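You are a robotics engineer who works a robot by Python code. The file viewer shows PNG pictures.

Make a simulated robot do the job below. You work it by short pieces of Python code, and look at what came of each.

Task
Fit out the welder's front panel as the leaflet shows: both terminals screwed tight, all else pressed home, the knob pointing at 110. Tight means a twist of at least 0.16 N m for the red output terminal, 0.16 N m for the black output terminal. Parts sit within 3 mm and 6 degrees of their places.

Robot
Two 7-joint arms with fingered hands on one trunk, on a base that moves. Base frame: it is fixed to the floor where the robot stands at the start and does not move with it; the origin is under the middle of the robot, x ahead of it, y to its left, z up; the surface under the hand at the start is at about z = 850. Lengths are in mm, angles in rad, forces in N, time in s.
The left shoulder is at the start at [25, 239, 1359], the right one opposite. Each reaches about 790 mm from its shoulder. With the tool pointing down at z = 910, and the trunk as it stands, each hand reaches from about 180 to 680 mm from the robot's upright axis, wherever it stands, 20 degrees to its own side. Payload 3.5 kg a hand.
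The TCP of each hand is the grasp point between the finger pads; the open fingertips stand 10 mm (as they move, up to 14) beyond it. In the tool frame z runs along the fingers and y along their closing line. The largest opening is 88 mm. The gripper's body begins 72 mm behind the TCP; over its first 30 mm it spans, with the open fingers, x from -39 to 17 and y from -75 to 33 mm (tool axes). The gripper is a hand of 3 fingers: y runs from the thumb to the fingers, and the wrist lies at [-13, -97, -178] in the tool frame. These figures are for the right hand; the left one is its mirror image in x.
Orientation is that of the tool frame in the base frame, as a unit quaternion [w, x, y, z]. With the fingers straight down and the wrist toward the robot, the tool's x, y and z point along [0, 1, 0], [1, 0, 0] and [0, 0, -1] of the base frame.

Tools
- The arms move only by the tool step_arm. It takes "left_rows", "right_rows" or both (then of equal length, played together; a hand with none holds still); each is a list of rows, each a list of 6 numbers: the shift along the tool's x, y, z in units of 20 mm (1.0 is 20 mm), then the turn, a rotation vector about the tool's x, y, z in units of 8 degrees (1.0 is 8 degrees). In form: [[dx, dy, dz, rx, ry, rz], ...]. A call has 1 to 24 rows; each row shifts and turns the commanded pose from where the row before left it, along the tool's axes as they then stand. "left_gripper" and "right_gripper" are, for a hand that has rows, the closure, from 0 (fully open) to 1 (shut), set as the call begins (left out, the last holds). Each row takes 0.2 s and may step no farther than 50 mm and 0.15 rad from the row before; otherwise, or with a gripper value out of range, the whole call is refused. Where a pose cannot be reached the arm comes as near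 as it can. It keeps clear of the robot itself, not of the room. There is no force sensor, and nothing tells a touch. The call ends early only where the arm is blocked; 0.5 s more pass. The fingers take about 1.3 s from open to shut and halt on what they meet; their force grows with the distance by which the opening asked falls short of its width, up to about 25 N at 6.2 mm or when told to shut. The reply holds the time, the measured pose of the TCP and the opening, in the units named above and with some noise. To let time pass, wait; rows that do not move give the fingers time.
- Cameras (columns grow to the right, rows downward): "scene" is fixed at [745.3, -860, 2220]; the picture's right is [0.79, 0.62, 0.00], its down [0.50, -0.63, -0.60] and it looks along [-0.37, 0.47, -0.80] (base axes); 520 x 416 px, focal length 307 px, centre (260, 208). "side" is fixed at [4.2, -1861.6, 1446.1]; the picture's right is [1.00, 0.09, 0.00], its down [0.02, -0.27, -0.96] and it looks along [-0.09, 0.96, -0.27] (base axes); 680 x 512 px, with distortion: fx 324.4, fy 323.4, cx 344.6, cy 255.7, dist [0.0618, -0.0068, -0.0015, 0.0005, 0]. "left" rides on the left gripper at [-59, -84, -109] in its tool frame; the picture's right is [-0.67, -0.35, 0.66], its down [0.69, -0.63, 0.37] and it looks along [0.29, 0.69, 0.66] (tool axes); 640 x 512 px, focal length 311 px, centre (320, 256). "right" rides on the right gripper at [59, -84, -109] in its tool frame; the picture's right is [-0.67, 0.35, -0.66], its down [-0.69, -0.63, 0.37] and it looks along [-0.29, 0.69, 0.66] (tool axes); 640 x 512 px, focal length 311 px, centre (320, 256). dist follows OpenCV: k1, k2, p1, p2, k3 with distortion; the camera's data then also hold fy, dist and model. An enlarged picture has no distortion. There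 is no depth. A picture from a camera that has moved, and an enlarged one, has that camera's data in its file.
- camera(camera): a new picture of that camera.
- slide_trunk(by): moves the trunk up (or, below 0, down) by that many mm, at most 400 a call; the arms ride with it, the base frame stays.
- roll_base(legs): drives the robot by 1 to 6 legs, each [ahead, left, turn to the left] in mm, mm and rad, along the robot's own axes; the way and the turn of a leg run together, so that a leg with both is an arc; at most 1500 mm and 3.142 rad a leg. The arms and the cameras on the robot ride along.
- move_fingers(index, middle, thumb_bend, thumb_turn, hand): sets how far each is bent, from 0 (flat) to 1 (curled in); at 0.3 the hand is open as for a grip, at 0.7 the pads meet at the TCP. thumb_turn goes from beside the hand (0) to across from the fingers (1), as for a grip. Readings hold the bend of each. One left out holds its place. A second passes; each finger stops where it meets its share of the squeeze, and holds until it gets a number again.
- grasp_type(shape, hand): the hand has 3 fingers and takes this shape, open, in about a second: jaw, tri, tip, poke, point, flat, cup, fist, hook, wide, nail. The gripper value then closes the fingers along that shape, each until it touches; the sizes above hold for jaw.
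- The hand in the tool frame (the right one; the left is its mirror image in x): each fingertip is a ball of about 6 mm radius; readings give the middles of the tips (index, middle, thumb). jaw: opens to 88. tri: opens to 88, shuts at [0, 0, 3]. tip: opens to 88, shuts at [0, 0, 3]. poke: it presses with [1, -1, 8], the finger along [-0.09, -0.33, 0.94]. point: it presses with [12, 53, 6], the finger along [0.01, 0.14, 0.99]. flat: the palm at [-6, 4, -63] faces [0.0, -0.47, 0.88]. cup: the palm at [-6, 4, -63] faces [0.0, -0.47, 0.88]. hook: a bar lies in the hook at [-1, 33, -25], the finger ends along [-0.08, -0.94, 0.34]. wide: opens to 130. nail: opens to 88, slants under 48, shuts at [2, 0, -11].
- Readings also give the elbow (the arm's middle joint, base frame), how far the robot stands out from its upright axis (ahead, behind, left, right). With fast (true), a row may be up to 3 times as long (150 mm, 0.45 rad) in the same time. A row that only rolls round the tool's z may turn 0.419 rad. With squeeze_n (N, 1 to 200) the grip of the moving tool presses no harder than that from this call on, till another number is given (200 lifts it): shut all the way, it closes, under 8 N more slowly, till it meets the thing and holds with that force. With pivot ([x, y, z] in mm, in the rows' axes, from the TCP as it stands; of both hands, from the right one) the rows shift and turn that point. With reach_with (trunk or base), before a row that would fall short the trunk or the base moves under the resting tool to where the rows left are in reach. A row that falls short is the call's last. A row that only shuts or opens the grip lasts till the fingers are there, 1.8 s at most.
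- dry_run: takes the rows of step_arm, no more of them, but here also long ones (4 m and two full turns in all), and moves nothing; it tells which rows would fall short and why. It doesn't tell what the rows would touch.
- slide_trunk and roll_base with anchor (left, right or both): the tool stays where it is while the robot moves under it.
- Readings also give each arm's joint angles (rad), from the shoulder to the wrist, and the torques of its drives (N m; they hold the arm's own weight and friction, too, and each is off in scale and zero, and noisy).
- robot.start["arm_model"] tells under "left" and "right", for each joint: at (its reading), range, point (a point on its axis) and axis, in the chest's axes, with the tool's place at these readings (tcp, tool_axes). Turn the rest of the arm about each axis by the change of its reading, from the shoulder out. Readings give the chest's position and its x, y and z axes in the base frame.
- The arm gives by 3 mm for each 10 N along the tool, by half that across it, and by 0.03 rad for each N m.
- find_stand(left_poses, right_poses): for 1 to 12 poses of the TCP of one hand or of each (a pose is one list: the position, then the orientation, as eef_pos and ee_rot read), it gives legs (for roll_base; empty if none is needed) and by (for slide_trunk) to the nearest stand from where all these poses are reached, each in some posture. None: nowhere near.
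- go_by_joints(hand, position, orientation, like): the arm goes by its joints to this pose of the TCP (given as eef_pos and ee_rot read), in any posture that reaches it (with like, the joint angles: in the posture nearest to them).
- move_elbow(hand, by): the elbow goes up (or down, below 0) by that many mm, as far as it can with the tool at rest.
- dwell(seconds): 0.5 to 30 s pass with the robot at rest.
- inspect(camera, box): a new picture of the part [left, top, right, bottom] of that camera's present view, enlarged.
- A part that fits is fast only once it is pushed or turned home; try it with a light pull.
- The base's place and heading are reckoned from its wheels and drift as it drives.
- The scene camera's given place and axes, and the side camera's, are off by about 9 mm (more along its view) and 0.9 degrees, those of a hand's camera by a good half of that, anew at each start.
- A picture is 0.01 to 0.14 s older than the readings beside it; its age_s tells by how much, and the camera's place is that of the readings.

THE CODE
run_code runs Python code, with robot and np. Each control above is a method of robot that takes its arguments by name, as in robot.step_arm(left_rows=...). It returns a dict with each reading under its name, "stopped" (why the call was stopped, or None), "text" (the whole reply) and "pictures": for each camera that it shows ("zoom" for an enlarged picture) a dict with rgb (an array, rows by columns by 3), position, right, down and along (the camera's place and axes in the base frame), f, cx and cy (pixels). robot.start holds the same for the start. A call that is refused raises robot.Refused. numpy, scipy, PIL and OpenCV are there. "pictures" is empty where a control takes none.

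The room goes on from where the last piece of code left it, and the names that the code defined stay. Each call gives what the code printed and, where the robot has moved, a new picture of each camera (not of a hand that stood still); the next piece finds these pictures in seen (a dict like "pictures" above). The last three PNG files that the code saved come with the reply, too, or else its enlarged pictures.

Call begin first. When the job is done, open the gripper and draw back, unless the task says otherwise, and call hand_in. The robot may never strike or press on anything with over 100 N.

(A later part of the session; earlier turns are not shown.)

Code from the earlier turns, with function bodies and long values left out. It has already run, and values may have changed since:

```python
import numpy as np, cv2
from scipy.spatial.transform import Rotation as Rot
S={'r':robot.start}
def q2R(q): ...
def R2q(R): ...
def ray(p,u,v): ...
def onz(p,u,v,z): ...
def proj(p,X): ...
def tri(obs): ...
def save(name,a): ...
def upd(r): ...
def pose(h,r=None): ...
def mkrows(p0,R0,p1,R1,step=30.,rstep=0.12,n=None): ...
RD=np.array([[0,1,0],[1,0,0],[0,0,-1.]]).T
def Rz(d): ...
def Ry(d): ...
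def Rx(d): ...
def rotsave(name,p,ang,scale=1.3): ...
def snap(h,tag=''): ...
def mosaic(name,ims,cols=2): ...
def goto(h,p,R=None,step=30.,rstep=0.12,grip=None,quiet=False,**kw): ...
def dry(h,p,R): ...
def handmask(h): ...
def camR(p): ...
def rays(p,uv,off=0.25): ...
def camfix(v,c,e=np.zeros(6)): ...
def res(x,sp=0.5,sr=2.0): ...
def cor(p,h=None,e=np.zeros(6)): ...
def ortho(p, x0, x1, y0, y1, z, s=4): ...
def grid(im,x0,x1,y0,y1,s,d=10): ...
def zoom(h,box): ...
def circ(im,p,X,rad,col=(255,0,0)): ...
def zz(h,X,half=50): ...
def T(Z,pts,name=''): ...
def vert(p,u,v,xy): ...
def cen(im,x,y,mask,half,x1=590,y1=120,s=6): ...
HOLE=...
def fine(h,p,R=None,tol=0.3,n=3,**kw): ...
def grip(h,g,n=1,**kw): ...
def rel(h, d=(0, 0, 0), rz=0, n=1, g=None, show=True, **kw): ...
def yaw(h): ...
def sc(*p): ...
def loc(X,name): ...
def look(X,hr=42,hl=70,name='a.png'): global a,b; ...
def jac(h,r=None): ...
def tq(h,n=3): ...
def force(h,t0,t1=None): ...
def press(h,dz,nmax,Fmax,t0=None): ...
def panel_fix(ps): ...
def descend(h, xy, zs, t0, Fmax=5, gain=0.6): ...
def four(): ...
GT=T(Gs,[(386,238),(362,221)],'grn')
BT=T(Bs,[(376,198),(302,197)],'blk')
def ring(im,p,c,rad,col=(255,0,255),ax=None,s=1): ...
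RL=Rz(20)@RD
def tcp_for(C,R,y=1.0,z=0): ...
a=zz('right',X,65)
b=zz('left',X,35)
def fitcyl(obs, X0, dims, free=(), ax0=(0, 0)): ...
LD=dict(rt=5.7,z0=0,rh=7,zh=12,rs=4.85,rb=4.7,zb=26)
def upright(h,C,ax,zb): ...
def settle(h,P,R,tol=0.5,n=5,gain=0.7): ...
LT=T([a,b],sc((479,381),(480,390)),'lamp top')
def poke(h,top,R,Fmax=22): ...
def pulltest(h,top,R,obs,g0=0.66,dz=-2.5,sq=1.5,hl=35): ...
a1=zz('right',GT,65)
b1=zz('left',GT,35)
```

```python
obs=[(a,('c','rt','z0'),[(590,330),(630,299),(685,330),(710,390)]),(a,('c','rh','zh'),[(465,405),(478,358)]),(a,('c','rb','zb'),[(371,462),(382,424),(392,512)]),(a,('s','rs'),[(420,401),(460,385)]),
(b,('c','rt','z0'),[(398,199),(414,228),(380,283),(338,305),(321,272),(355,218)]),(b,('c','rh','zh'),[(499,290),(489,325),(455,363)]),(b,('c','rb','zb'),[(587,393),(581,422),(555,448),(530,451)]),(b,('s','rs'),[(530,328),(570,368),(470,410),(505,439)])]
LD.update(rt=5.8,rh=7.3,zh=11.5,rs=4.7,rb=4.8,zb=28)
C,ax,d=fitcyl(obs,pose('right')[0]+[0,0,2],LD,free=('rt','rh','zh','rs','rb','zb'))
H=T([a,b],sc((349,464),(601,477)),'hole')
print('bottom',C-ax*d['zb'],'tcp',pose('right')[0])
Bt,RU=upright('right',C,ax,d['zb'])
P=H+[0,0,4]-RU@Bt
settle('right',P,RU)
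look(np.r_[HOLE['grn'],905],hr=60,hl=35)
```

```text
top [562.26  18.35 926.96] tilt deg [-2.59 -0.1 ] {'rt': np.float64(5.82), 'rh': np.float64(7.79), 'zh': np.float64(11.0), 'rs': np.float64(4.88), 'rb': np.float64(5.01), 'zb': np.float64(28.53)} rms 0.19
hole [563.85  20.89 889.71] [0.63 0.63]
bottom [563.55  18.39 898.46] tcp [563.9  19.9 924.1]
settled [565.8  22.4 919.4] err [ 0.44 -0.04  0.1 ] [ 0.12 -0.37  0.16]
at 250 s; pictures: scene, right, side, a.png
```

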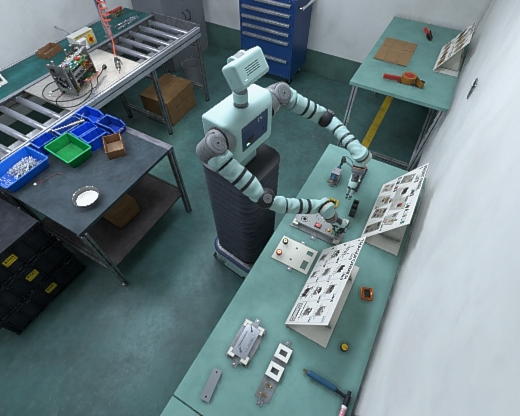

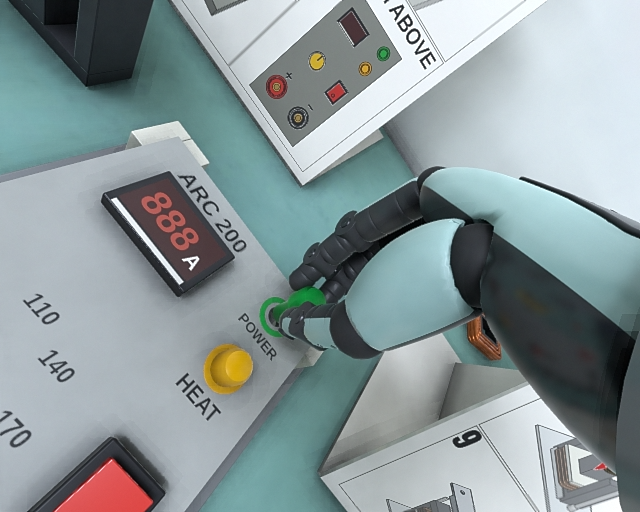

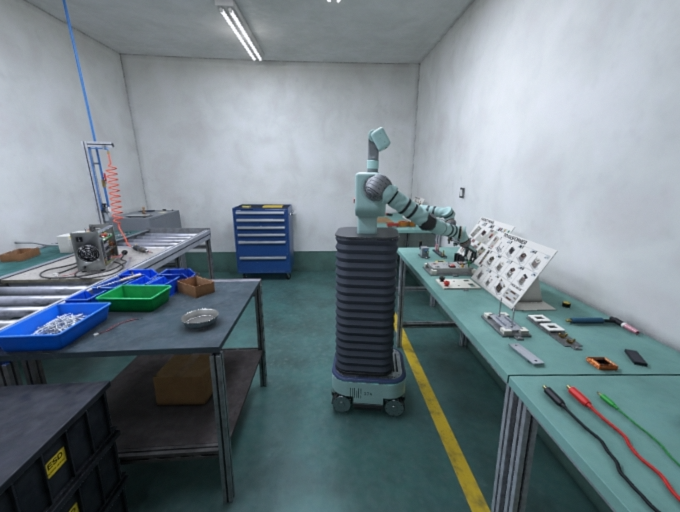

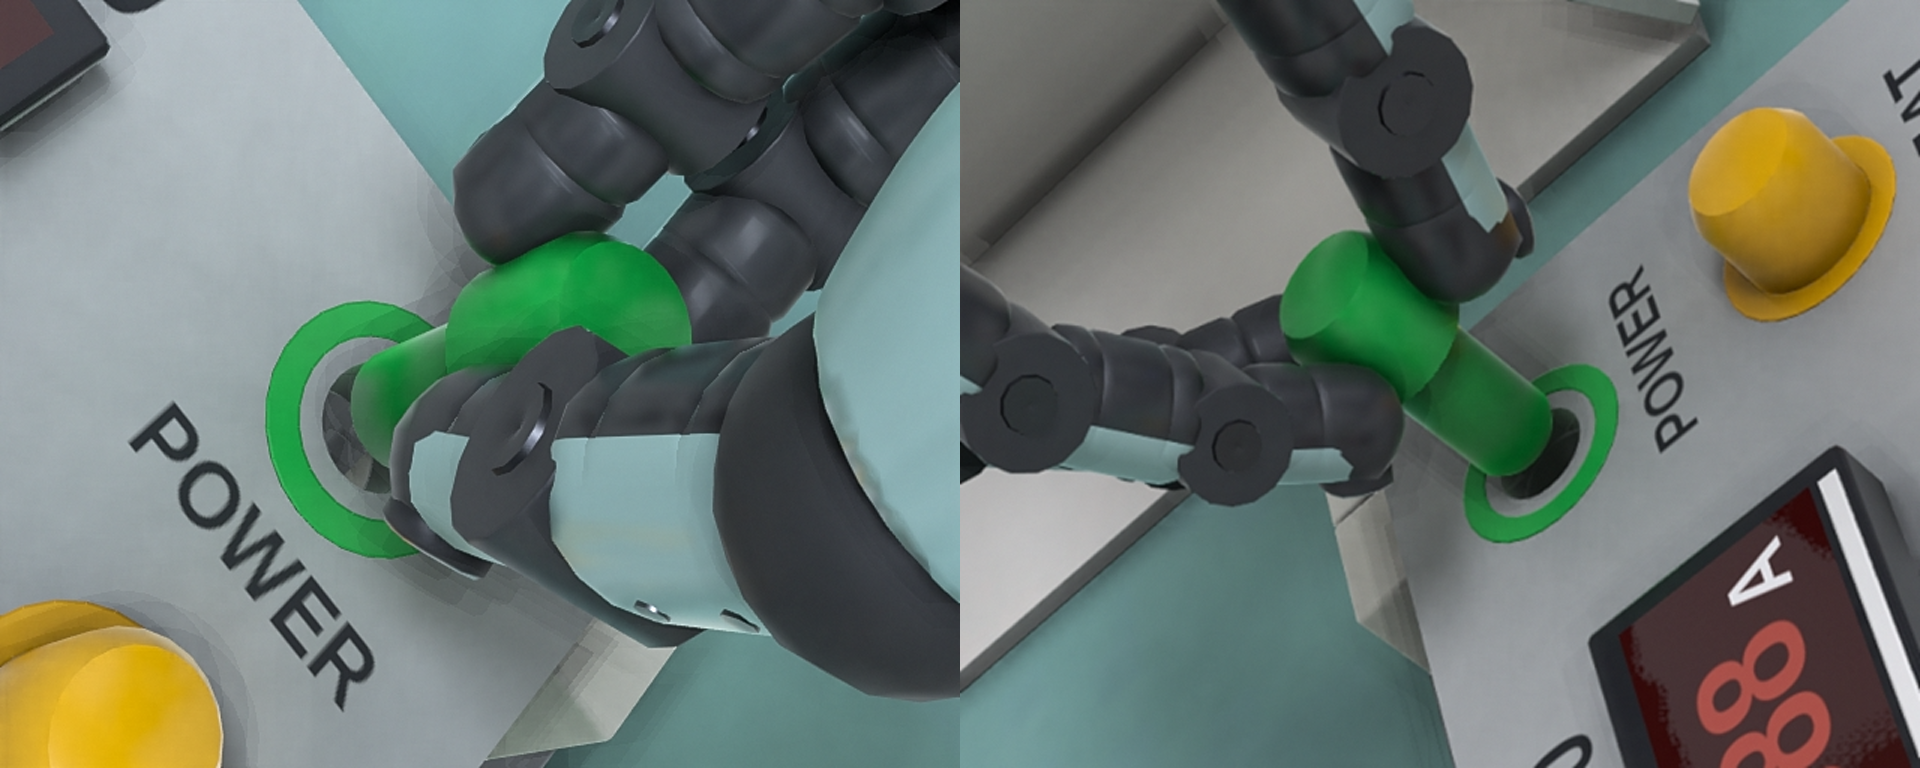

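```python
aim=pose('right')[0]+[-0.3,-0.7,0]
t0=tq('right',3)
descend('right',aim,[-1.5,-1.5,-1.5,-1.5,-2],t0,Fmax=4,gain=0.4)
look(np.r_[HOLE['grn'],902],hr=60,hl=35)
```

```text
pos [565.7  22.  919.1] F [-0.19 -0.13  0.66] w 6.8
pos [565.1  22.2 916.6] F [ 0.04 -0.15  0.2 ] w 6.7
pos [564.9  21.6 914.5] F [-0.39 -0.48  0.88] w 6.4
pos [565.6  22.1 914.9] F [-0.14 -0.33  1.2 ] w 6.4
pos [565.2  21.5 912.1] F [-0.16 -0.43  1.21] w 6.3
at 254 s; pictures: scene, right, side, a.png
```

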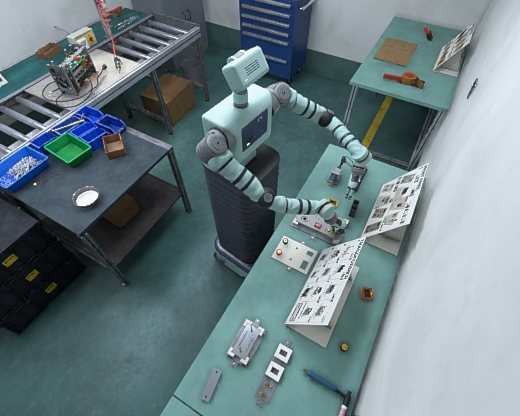

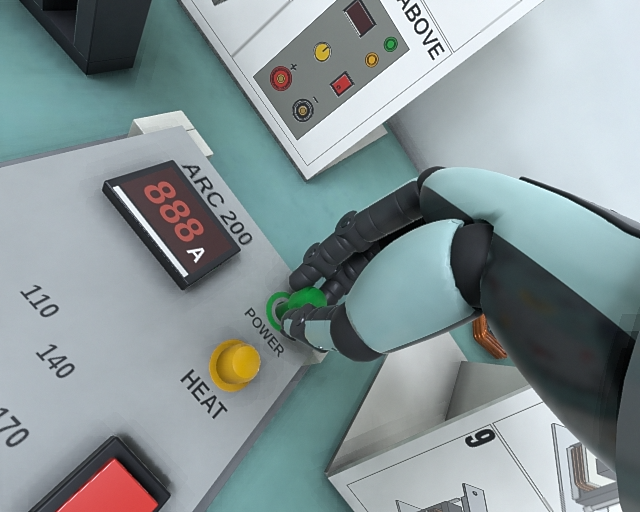

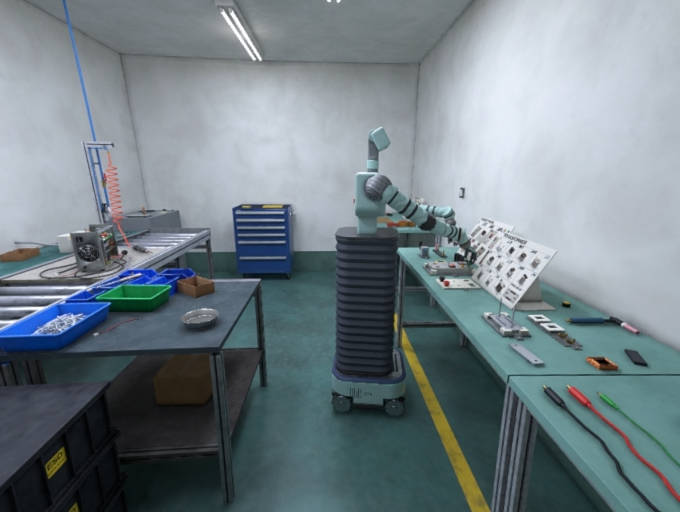

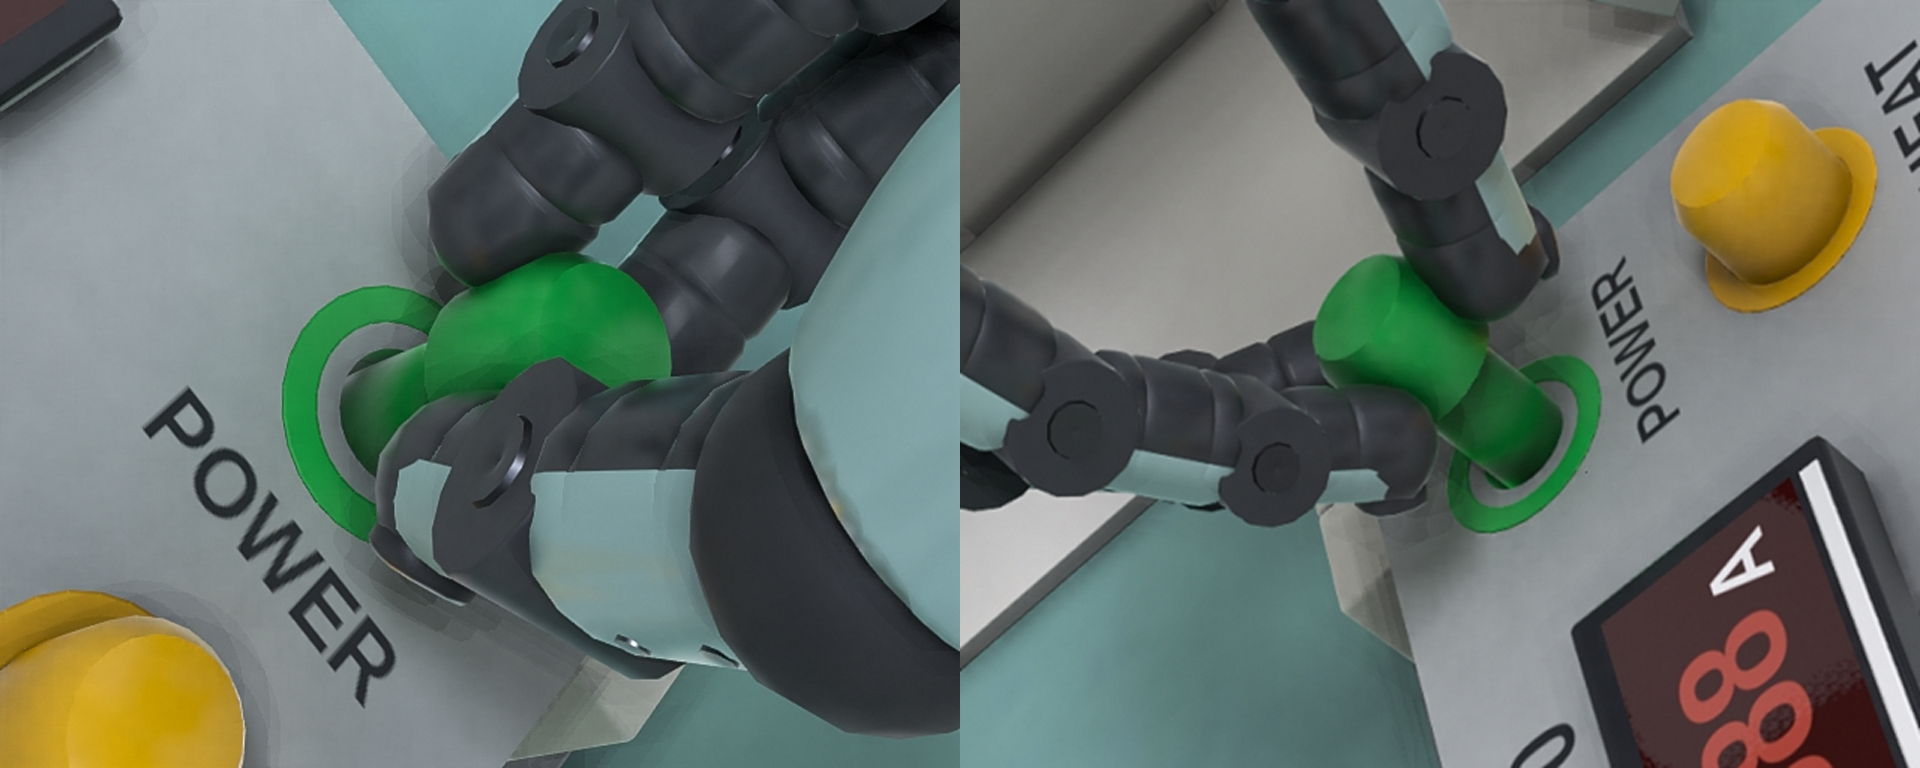

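```python
descend('right',aim,[-2.5,-2.5,-2.5],t0,Fmax=4,gain=0.4)
grip('right',0.75,squeeze_n=200)
rel('right',[0,0,40],n=3)
upd(robot.grasp_type(shape='poke',hand='right')); r=upd(robot.dwell(seconds=1.0))
a=zz('right',np.r_[HOLE['grn'],902],50); b=zz('left',np.r_[HOLE['grn'],902],35); mosaic('b.png',[a,b])
LG=LT+np.r_[HOLE['grn']-HOLE['yel'],0]
poke('right',LG-[1,0,0],RL,Fmax=20)
look(np.r_[HOLE['grn'],902],hr=50,hl=35)
rel('right',[0,0,60],n=4)
```

```text
pos [566.3  22.5 908.6] F [0.53 0.1  0.39] w 6.3
pos [565.3  23.1 906.7] F [ 0.18 -0.05  0.58] w 6.3
pos [566.2  20.4 904.5] F [1.28 0.9  0.3 ] w 6.3
grip 0.75 w 19.4 [[7.5, 17.4, 2.7], [-8.0, 17.0, 4.2], [0.1, -18.6, 2.9]] [0.6, 0.6, 0.61, 1.0] [565.9, 20.1, 904.4]
right [564.3  21.7 945. ] yaw 19.97 tilt [-2.38 -0.01] w 19.4 tq [9.64, 1.25, 3.18, 1.8, -0.02, 0.23, -0.08]
settled [565.2  20.6 915.5] err [0.4  0.57 0.11] [0.07 0.09 0.11]
pos [564.5  18.8 913.5] F [-0.11 -0.3   0.05] tip [1.8, 0.4, 2.3]
pos [564.5  18.7 911.6] F [ 0.42  0.26 -0.33] tip [1.8, 0.4, 2.3]
pos [564.5  19.1 911.3] F [1.53 1.47 1.78] tip [2.0, 1.7, 2.1]
pos [565.   19.  911.1] F [3.92 0.99 4.3 ] tip [2.2, -0.6, 2.2]
pos [565.4  18.5 910.6] F [5.04 1.35 7.22] tip [1.7, -1.5, 1.9]
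pos [565.8  18.6 910.4] F [6.59 2.77 6.96] tip [1.7, -1.5, 1.9]
pos [567.3  19.2 910.2] F [14.66  4.51  6.77] tip [2.7, -2.1, 1.2]
pos [567.5  21.4 905.5] F [ 1.3   1.04 -1.17] tip [4.2, -8.3, -2.4]
pos [565.6  19.6 899.4] F [-1.14 -0.95  2.64] tip [3.5, -12.4, -3.6]
pos [564.9  18.8 897.6] F [-2.28 -0.43  3.84] tip [4.4, -11.5, -3.1]
pos [564.6  18.8 897.6] F [-4.07 -1.97  7.01] tip [3.0, -11.4, -3.9]
pos [563.   18.7 897. ] F [-4.63 -2.5   9.64] tip [3.2, -11.7, -3.1]
pos [563.1  19.4 896.6] F [-4.92 -1.7  11.26] tip [4.3, -12.5, -5.1]
pos [563.4  21.3 894.4] F [-4.21 -0.76 11.26] tip [4.3, -12.5, -5.1]
pos [562.5  21.3 893.7] F [-4.84  0.6  12.83] tip [4.3, -12.5, -5.1]
pos [562.3  21.5 893.3] F [-5.18  0.19 15.27] tip [4.1, -11.6, -3.7]
right [566.4  19.6 943.9] yaw 19.79 tilt [ 0.09 -0.07] w 0.0 tq [9.95, 0.73, 2.97, 2.09, -0.05, 0.27, -0.07]
at 274 s; pictures: scene, right, side, b.png, a.png
```

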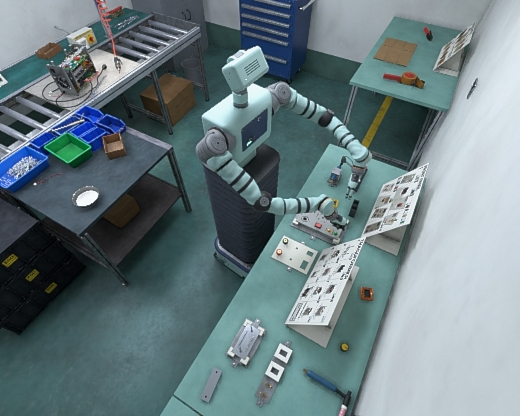

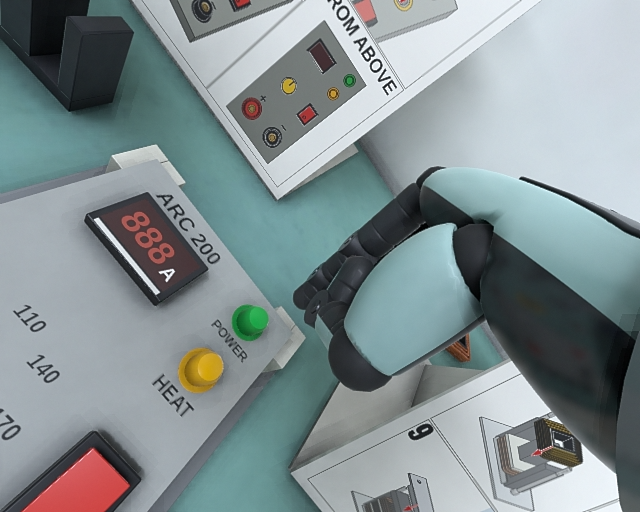

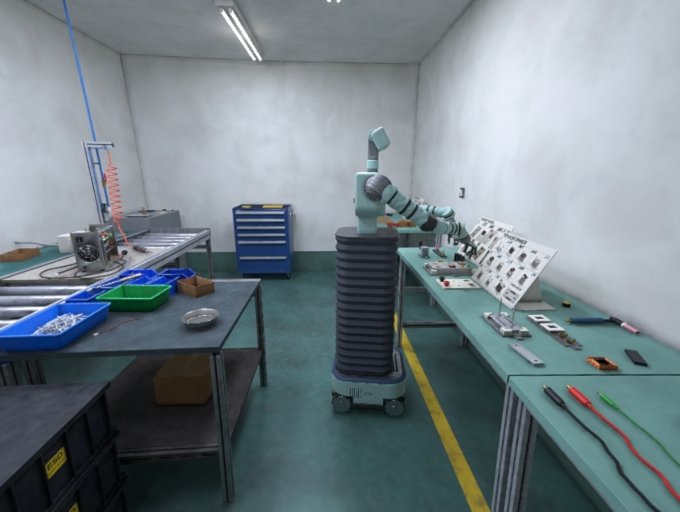

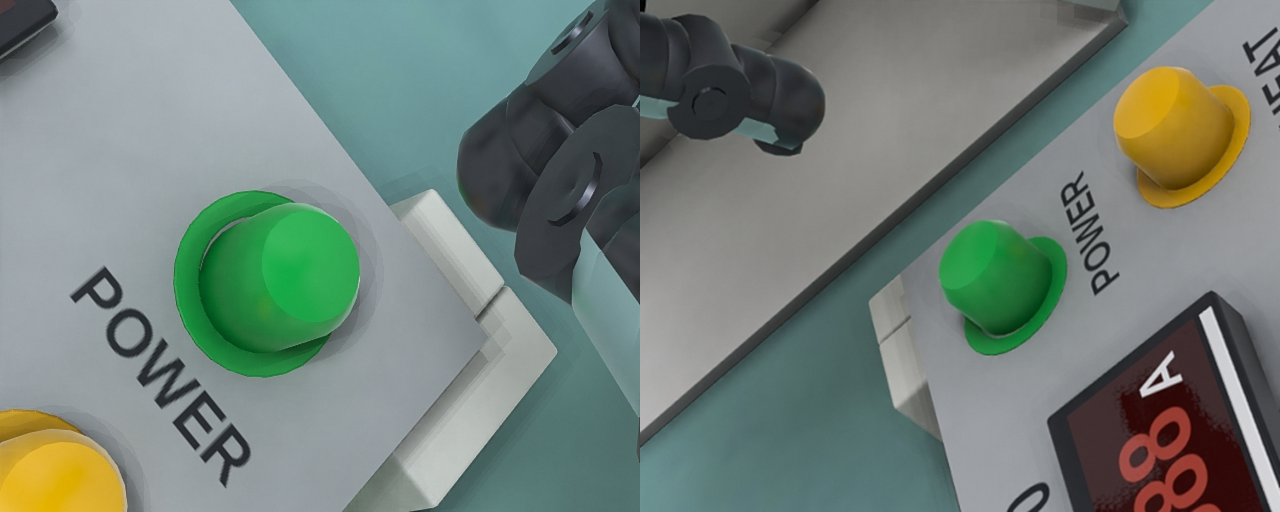

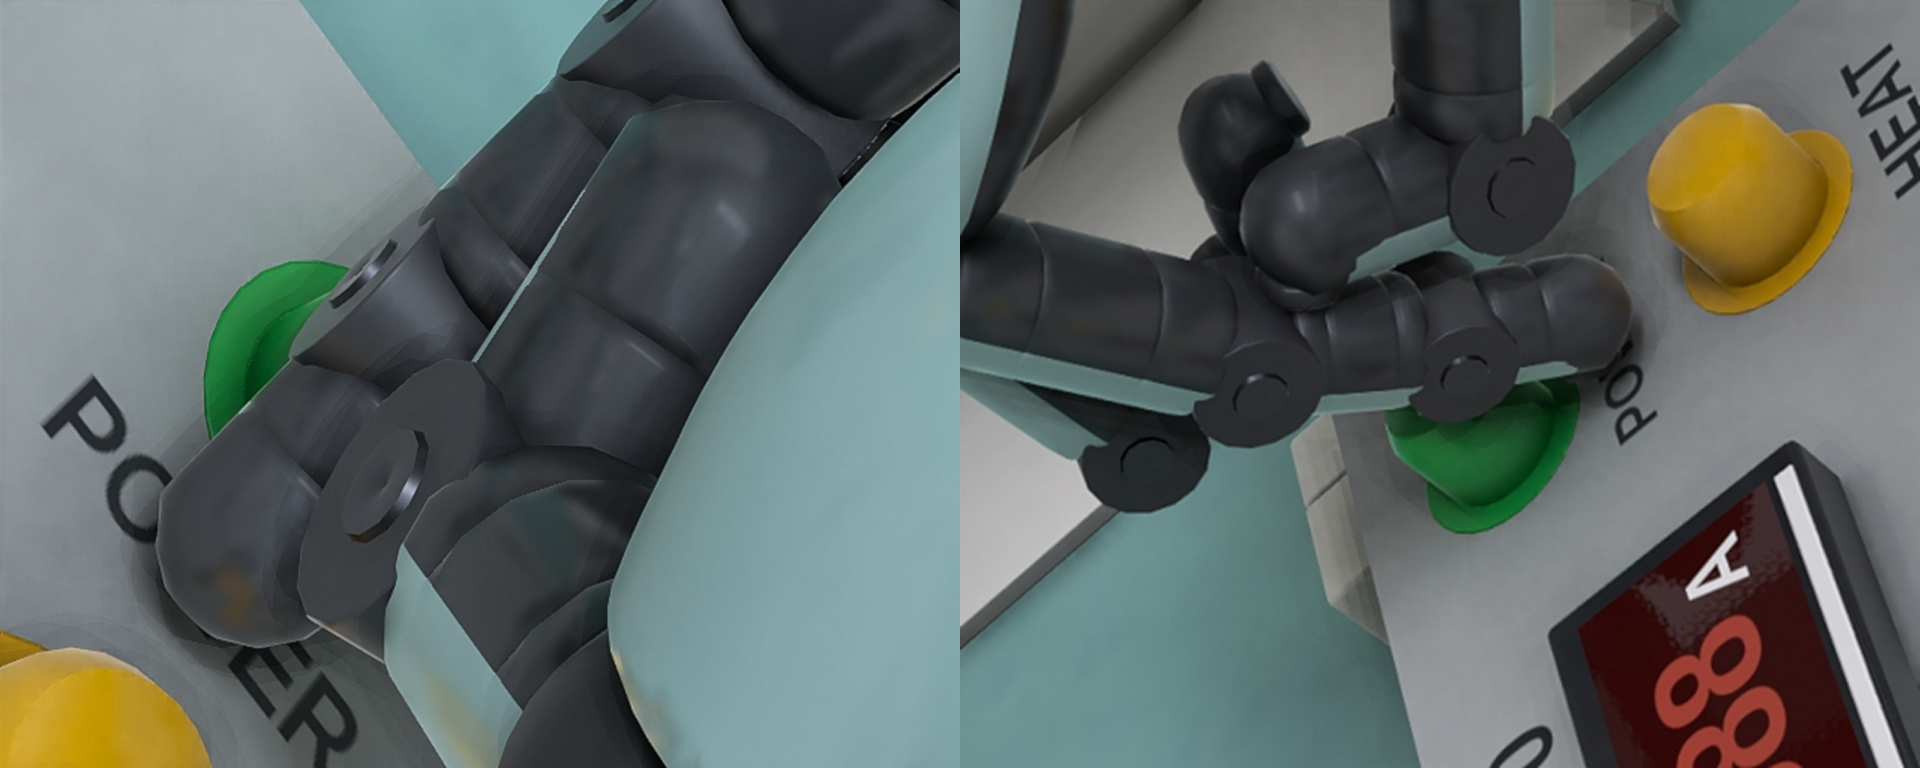

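```python
def fingerup(h,R,frac=1.0):
    f=np.array([-0.09 if h=='right' else 0.09,-0.33,0.94]); f=R@f/np.linalg.norm(f)
    rv=np.cross(f,[0,0,-1.]); return Rot.from_rotvec(rv/np.linalg.norm(rv)*np.arcsin(np.linalg.norm(rv))*frac).as_matrix()@R
def poke(h,top,R,Fmax=22):
    tip=np.array(S['r'][h+'_fingertips'][0])
    P=np.array(top)+[0,0,6+5]-R@tip
    goto(h,P+[0,0,14],R,step=10,quiet=True); settle(h,P,R,tol=0.6,n=4)
    t0=tq(h,3)
    for i in range(14):
        r=rel(h,[0,0,-2],show=False); F=force(h,t0); p,Rn=pose(h); c=p+Rn@np.array(r[h+'_fingertips'][0])-top
        print('ball',c,'F',F)
        if r.get('stopped') or F[2]>Fmax or np.linalg.norm(c[:2])>4.5 or c[2]<3: break
RP=fingerup('right',RL)
print(dry('right',pose('right')[0],RP))
goto('right',pose('right')[0],RP)
poke('right',LG+[0,-0.4,0],RP,Fmax=22)
look(np.r_[HOLE['grn'],902],hr=50,hl=35)
rel('right',[0,0,60],n=4)
```

```text
every row is in reach
right fingertips at the last pose, as now bent (base frame): [[566.0, 22.0, 941.0], [554.0, 4.0, 980.0], [551.0, 16.0, 975.0]]
right at [565.2  19.9 944.1] err [-1.2  0.3  0.2] roterr [ 0.18 -0.23  0.27] w 0.0
settled [563.4  18.  915.2] err [-0.33 -0.42 -0.1 ] [-0.31  0.39 -0.42]
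ball [ 0.08 -0.84 10.17] F [ 1.44  0.72 -0.87]
ball [ 0.47 -0.23  6.98] F [ 0.94  0.72 -0.94]
ball [0.47 0.77 5.18] F [ 0.03 -0.1   0.59]
ball [0.48 0.57 4.68] F [-1.18 -0.83  3.8 ]
ball [-0.51  0.97  5.69] F [ 0.05 -0.79  6.83]
ball [-0.12  1.07  5.6 ] F [1.97 1.14 8.31]
ball [0.28 0.27 4.3 ] F [ 2.77  0.8  10.94]
ball [-0.03  0.28  4.11] F [ 5.46  1.98 12.84]
ball [-0.28 -0.47  3.87] F [ 6.72  3.57 14.36]
ball [-0.77 -1.79  4.53] F [ 7.4   3.63 16.84]
ball [ 0.74 -0.13  4.36] F [ 8.76  4.4  18.7 ]
ball [-0.58  0.42  4.58] F [11.95  6.23 18.47]
ball [ 1.77 -0.33  4.13] F [13.22  8.32 19.62]
ball [ 0.94 -0.89  2.69] F [15.36  8.4  21.3 ]
right [565.8  18.  946.7] yaw 18.93 tilt [15.57 11.16] w 0.0 tq [8.95, 0.46, 3.12, 2.35, -0.16, 0.29, -0.04]
at 289 s; pictures: scene, right, side, a.png
```

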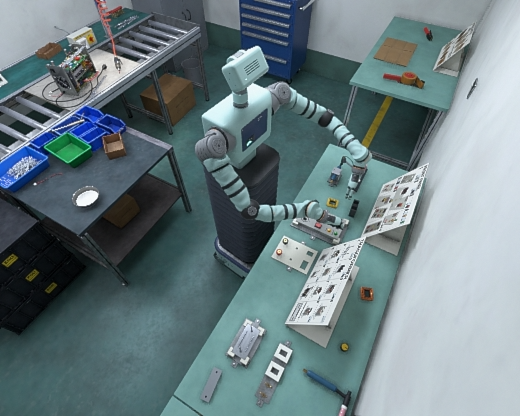

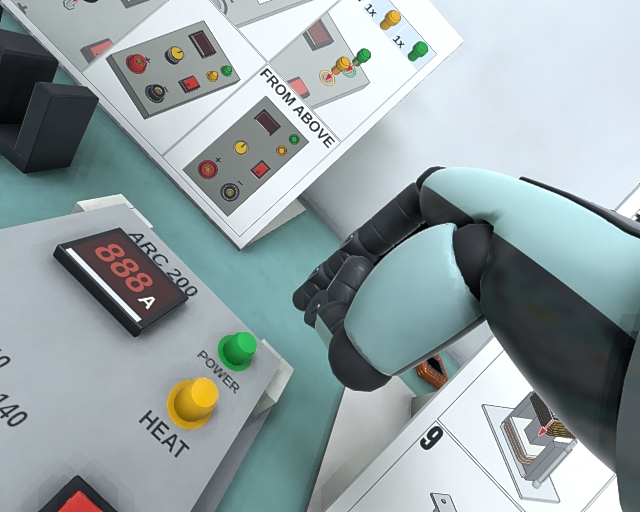

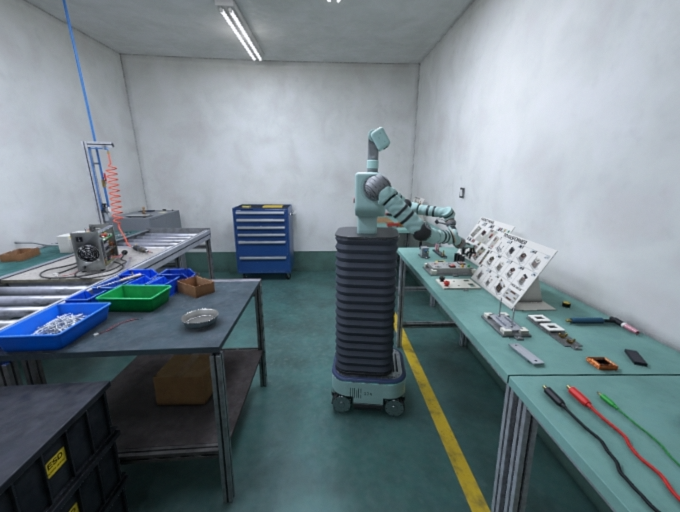

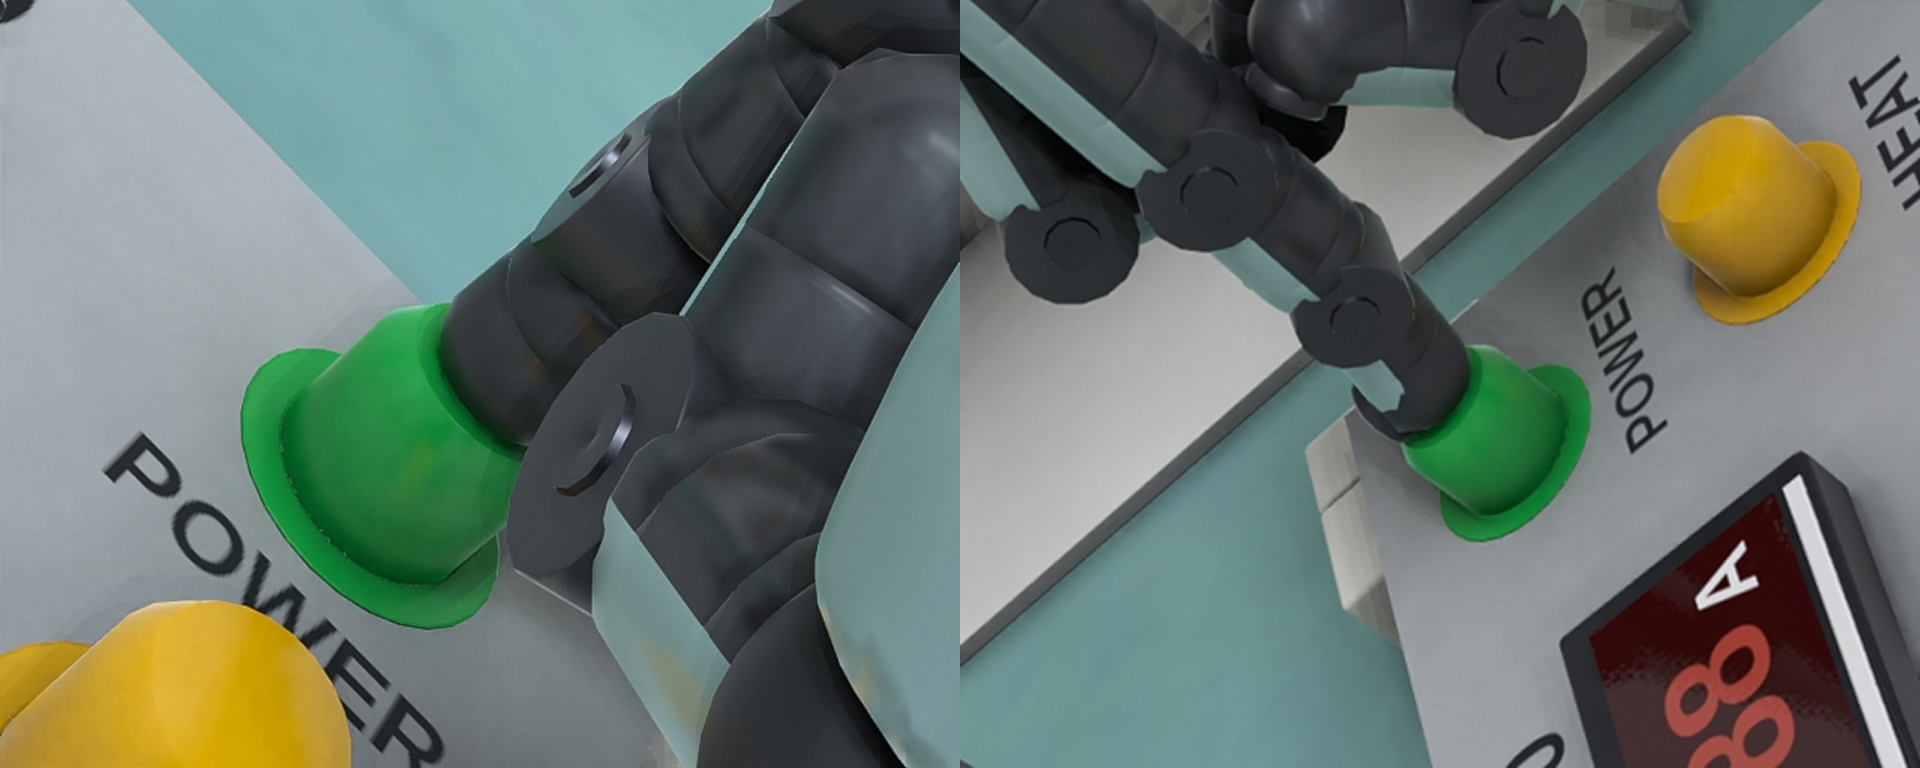

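```python
def pulltest(h,top,R,obs,g0=0.66,dz=-2.5,sq=1.5,hl=35,y=0):
    goto(h,tcp_for(top,R,z=45),R,step=15,quiet=True)
    upd(robot.grasp_type(shape='tri',hand=h)); grip(h,g0,n=3,squeeze_n=200)
    goto(h,tcp_for(top,R,y=y,z=18),R,step=12,quiet=True)
    goto(h,tcp_for(top,R,y=y,z=dz+4),R,step=5,quiet=True); settle(h,tcp_for(top,R,y=y,z=dz),R,tol=0.8,n=2)
    grip(h,1.0,squeeze_n=sq); r=upd(robot.dwell(seconds=1.5)); print(r[h+'_width'],r[h+'_fingertips'])
    a1=zz(obs,top,hl)
    rel(h,[0,0,2]);rel(h,[0,0,1.5])
    a2=zz(obs,top,hl)
    mosaic('b.png',[cv2.resize(x['rgb'],None,fx=1.5,fy=1.5,interpolation=cv2.INTER_CUBIC) for x in (a1,a2)])
    rel(h,[0,0,-3.5],n=2)
    grip(h,g0,squeeze_n=200); rel(h,[0,0,50],n=3)
pulltest('right',LG,Rz(45)@RD,'left',g0=0.7,dz=-1.5)
```

```text
grip 0.7 w 26.7 [[8.3, 19.1, 2.6], [-7.1, 18.9, 3.0], [-0.3, -19.9, 2.1]] [0.58, 0.58, 0.57, 1.0] [563.8, 23.1, 948.5]
settled [564.   23.3 901.3] err [-0.53  0.96  0.61] [-0.32  0.13 -0.39]
grip 1.0 w 10.3 [[7.1, 8.8, 2.7], [-7.7, 9.5, 3.5], [0.2, -13.0, 1.2]] [0.68, 0.66, 0.63, 1.0] [564.4, 23.8, 901.3]
9.9 [[7.9, 8.6, 2.7], [-7.7, 9.5, 3.5], [0.2, -13.0, 1.2]]
right [563.7  22.3 902.1] yaw 44.72 tilt [ 0.12 -0.3 ] w 8.8 tq [10.04, 3.16, 2.63, 0.72, 0.02, 0.09, -0.08]
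right [564.9  21.  903.9] yaw 44.61 tilt [ 0.02 -0.26] w 9.8 tq [10.13, 3.14, 2.5, 0.7, 0.0, 0.02, -0.08]
right [563.4  21.5 902.8] yaw 44.72 tilt [-0.04 -0.11] w 11.0 tq [8.38, 1.88, 1.98, 0.68, 0.03, -0.2, -0.03]
grip 0.7 w 25.1 [[8.8, 18.5, 2.4], [-7.6, 18.9, 3.7], [-0.2, -20.1, 2.8]] [0.58, 0.58, 0.59, 1.0] [563.5, 22.3, 901.8]
right [564.   22.5 951.5] yaw 44.61 tilt [ 0.12 -0.3 ] w 25.0 tq [10.01, 2.21, 3.76, 0.46, 0.05, 0.24, -0.07]
at 304 s; pictures: scene, right, side, b.png
```

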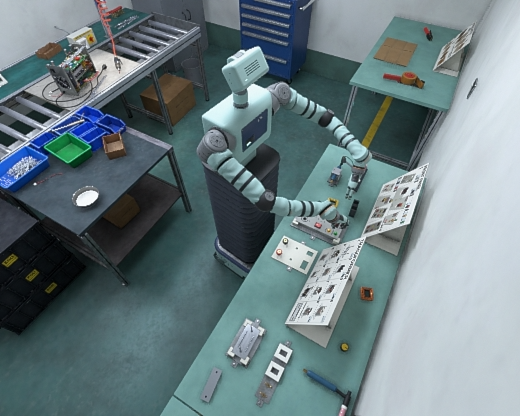

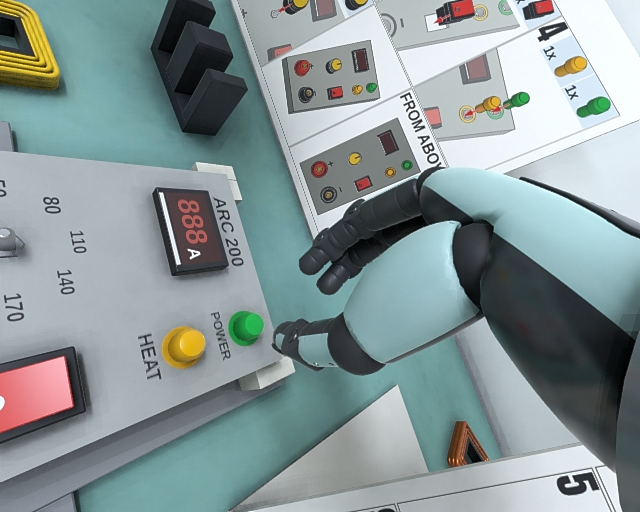

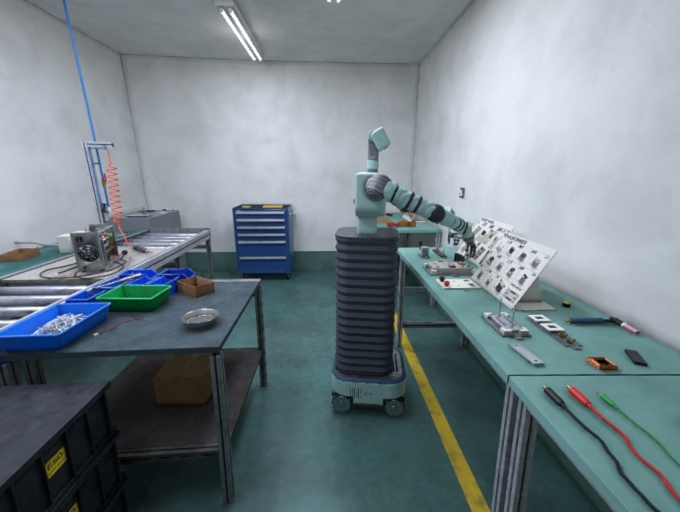

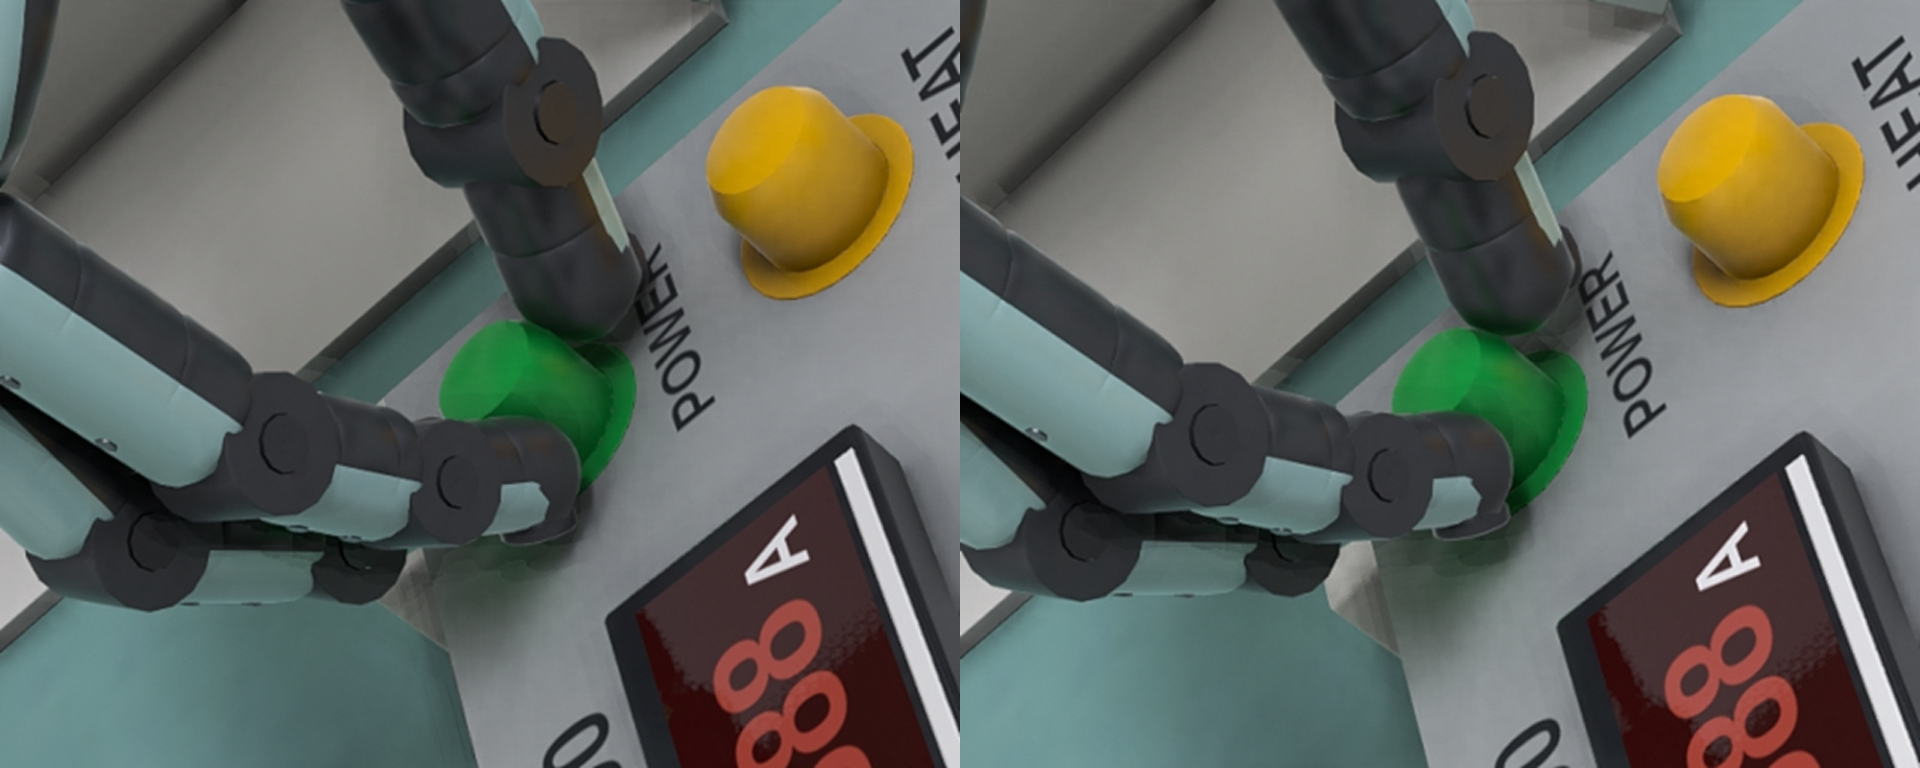

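```python
RT0=Rz(30)@RD
goto('right',[470,-60,975],RT0); grip('right',0.46)
goto('right',tcp_for(BT,RT0,y=-0.5,z=60),RT0)
goto('right',tcp_for(BT,RT0,y=-0.5,z=14),RT0,step=12)
settle('right',tcp_for(BT,RT0,y=-0.5,z=-3),RT0,tol=0.6)
a0=zz('right',BT,75); b0=zz('left',BT,35)
grip('right',1.0,squeeze_n=5); grip('right',1.0,n=3,squeeze_n=10)
a1=zz('right',BT,75); b1=zz('left',BT,35); mosaic('b.png',[a0,b0,a1,b1])
print(BT-pose('right')[0])
rel('right',[0,0,16],n=4); rel('right',[0,0,60],n=3)
goto('right',np.r_[HOLE['blk'],955],RT0)
goto('right',np.r_[HOLE['blk'],925],RT0,step=10)
for sgn in (1,-1): print(robot.dry_run(right_rows=[[0,0,0,0,0,sgn*1.0]]*20)['text'])
look(np.r_[HOLE['blk'],910],hr=75,hl=40)
```

```text
right at [469.5 -59.4 974.6] err [-0.5  0.6 -0.4] roterr [ 0.2  -0.11  0.35] w 25.0
grip 0.46 w 46.4 [[8.4, 29.6, 3.2], [-7.3, 29.6, 3.9], [0.4, -29.6, 2.7]] [0.49, 0.48, 0.49, 1.0] [469.8, -59.2, 974.5]
right at [ 381.1 -161.8  941.2] err [-0.86 -2.81  0.27] roterr [ 0.06  0.1  -0.16] w 46.1
right at [ 380.8 -157.8  895.4] err [-1.16  1.19  0.47] roterr [-0.1   0.06 -0.16] w 46.1
settled [ 382.3 -159.3  876.1] err [ 0.34 -0.31 -1.83] [-0.1   0.06 -0.16]
grip 1.0 w 24.0 [[7.1, 15.5, 2.9], [-6.5, 18.0, 2.3], [-0.3, -19.4, 2.1]] [0.6, 0.59, 0.58, 1.0] [382.3, -159.3, 876.0]
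grip 1.0 w 22.5 [[8.2, 16.2, 4.1], [-6.5, 16.0, 2.4], [-0.3, -19.4, 2.1]] [0.61, 0.6, 0.58, 1.0] [382.4, -159.2, 876.1]
[-0.88 -0.04  4.83]
right [ 382.2 -158.3  893.4] yaw 29.84 tilt [-0.06 -0.1 ] w 22.2 tq [6.75, 4.95, 3.71, 1.93, -0.12, 0.13, -0.08]
right [ 381.3 -159.5  952.3] yaw 30.15 tilt [ 0.04 -0.16] w 22.2 tq [6.89, 4.72, 3.78, 1.64, -0.1, 0.21, -0.07]
right at [391.9   8.8 955.3] err [0.95 1.88 0.3 ] roterr [ 0.04 -0.16 -0.26] w 22.2
right at [390.4   6.5 926. ] err [-0.55 -0.42  1.  ] roterr [-0.11 -0.2   0.25] w 22.2
right hand would fall short: row 13, 14, 15, 16, 17, 18, 19, 20 (row 13: the arm would meet the robot's body; short by 0.0 mm and 0.14 rad; another posture of the arm reaches the last pose; with reach_with the robot looks for a place from which the rows are in reach)
right fingertips at the last pose, as now bent (base frame): [[388.0, -10.0, 922.0], [375.0, -2.0, 923.0], [404.0, 20.0, 924.0]]
every row is in reach
right fingertips at the last pose, as now bent (base frame): [[378.0, -4.0, 922.0], [374.0, 10.0, 923.0], [410.0, 9.0, 924.0]]
at 321 s; pictures: scene, right, side, b.png, a.png
```

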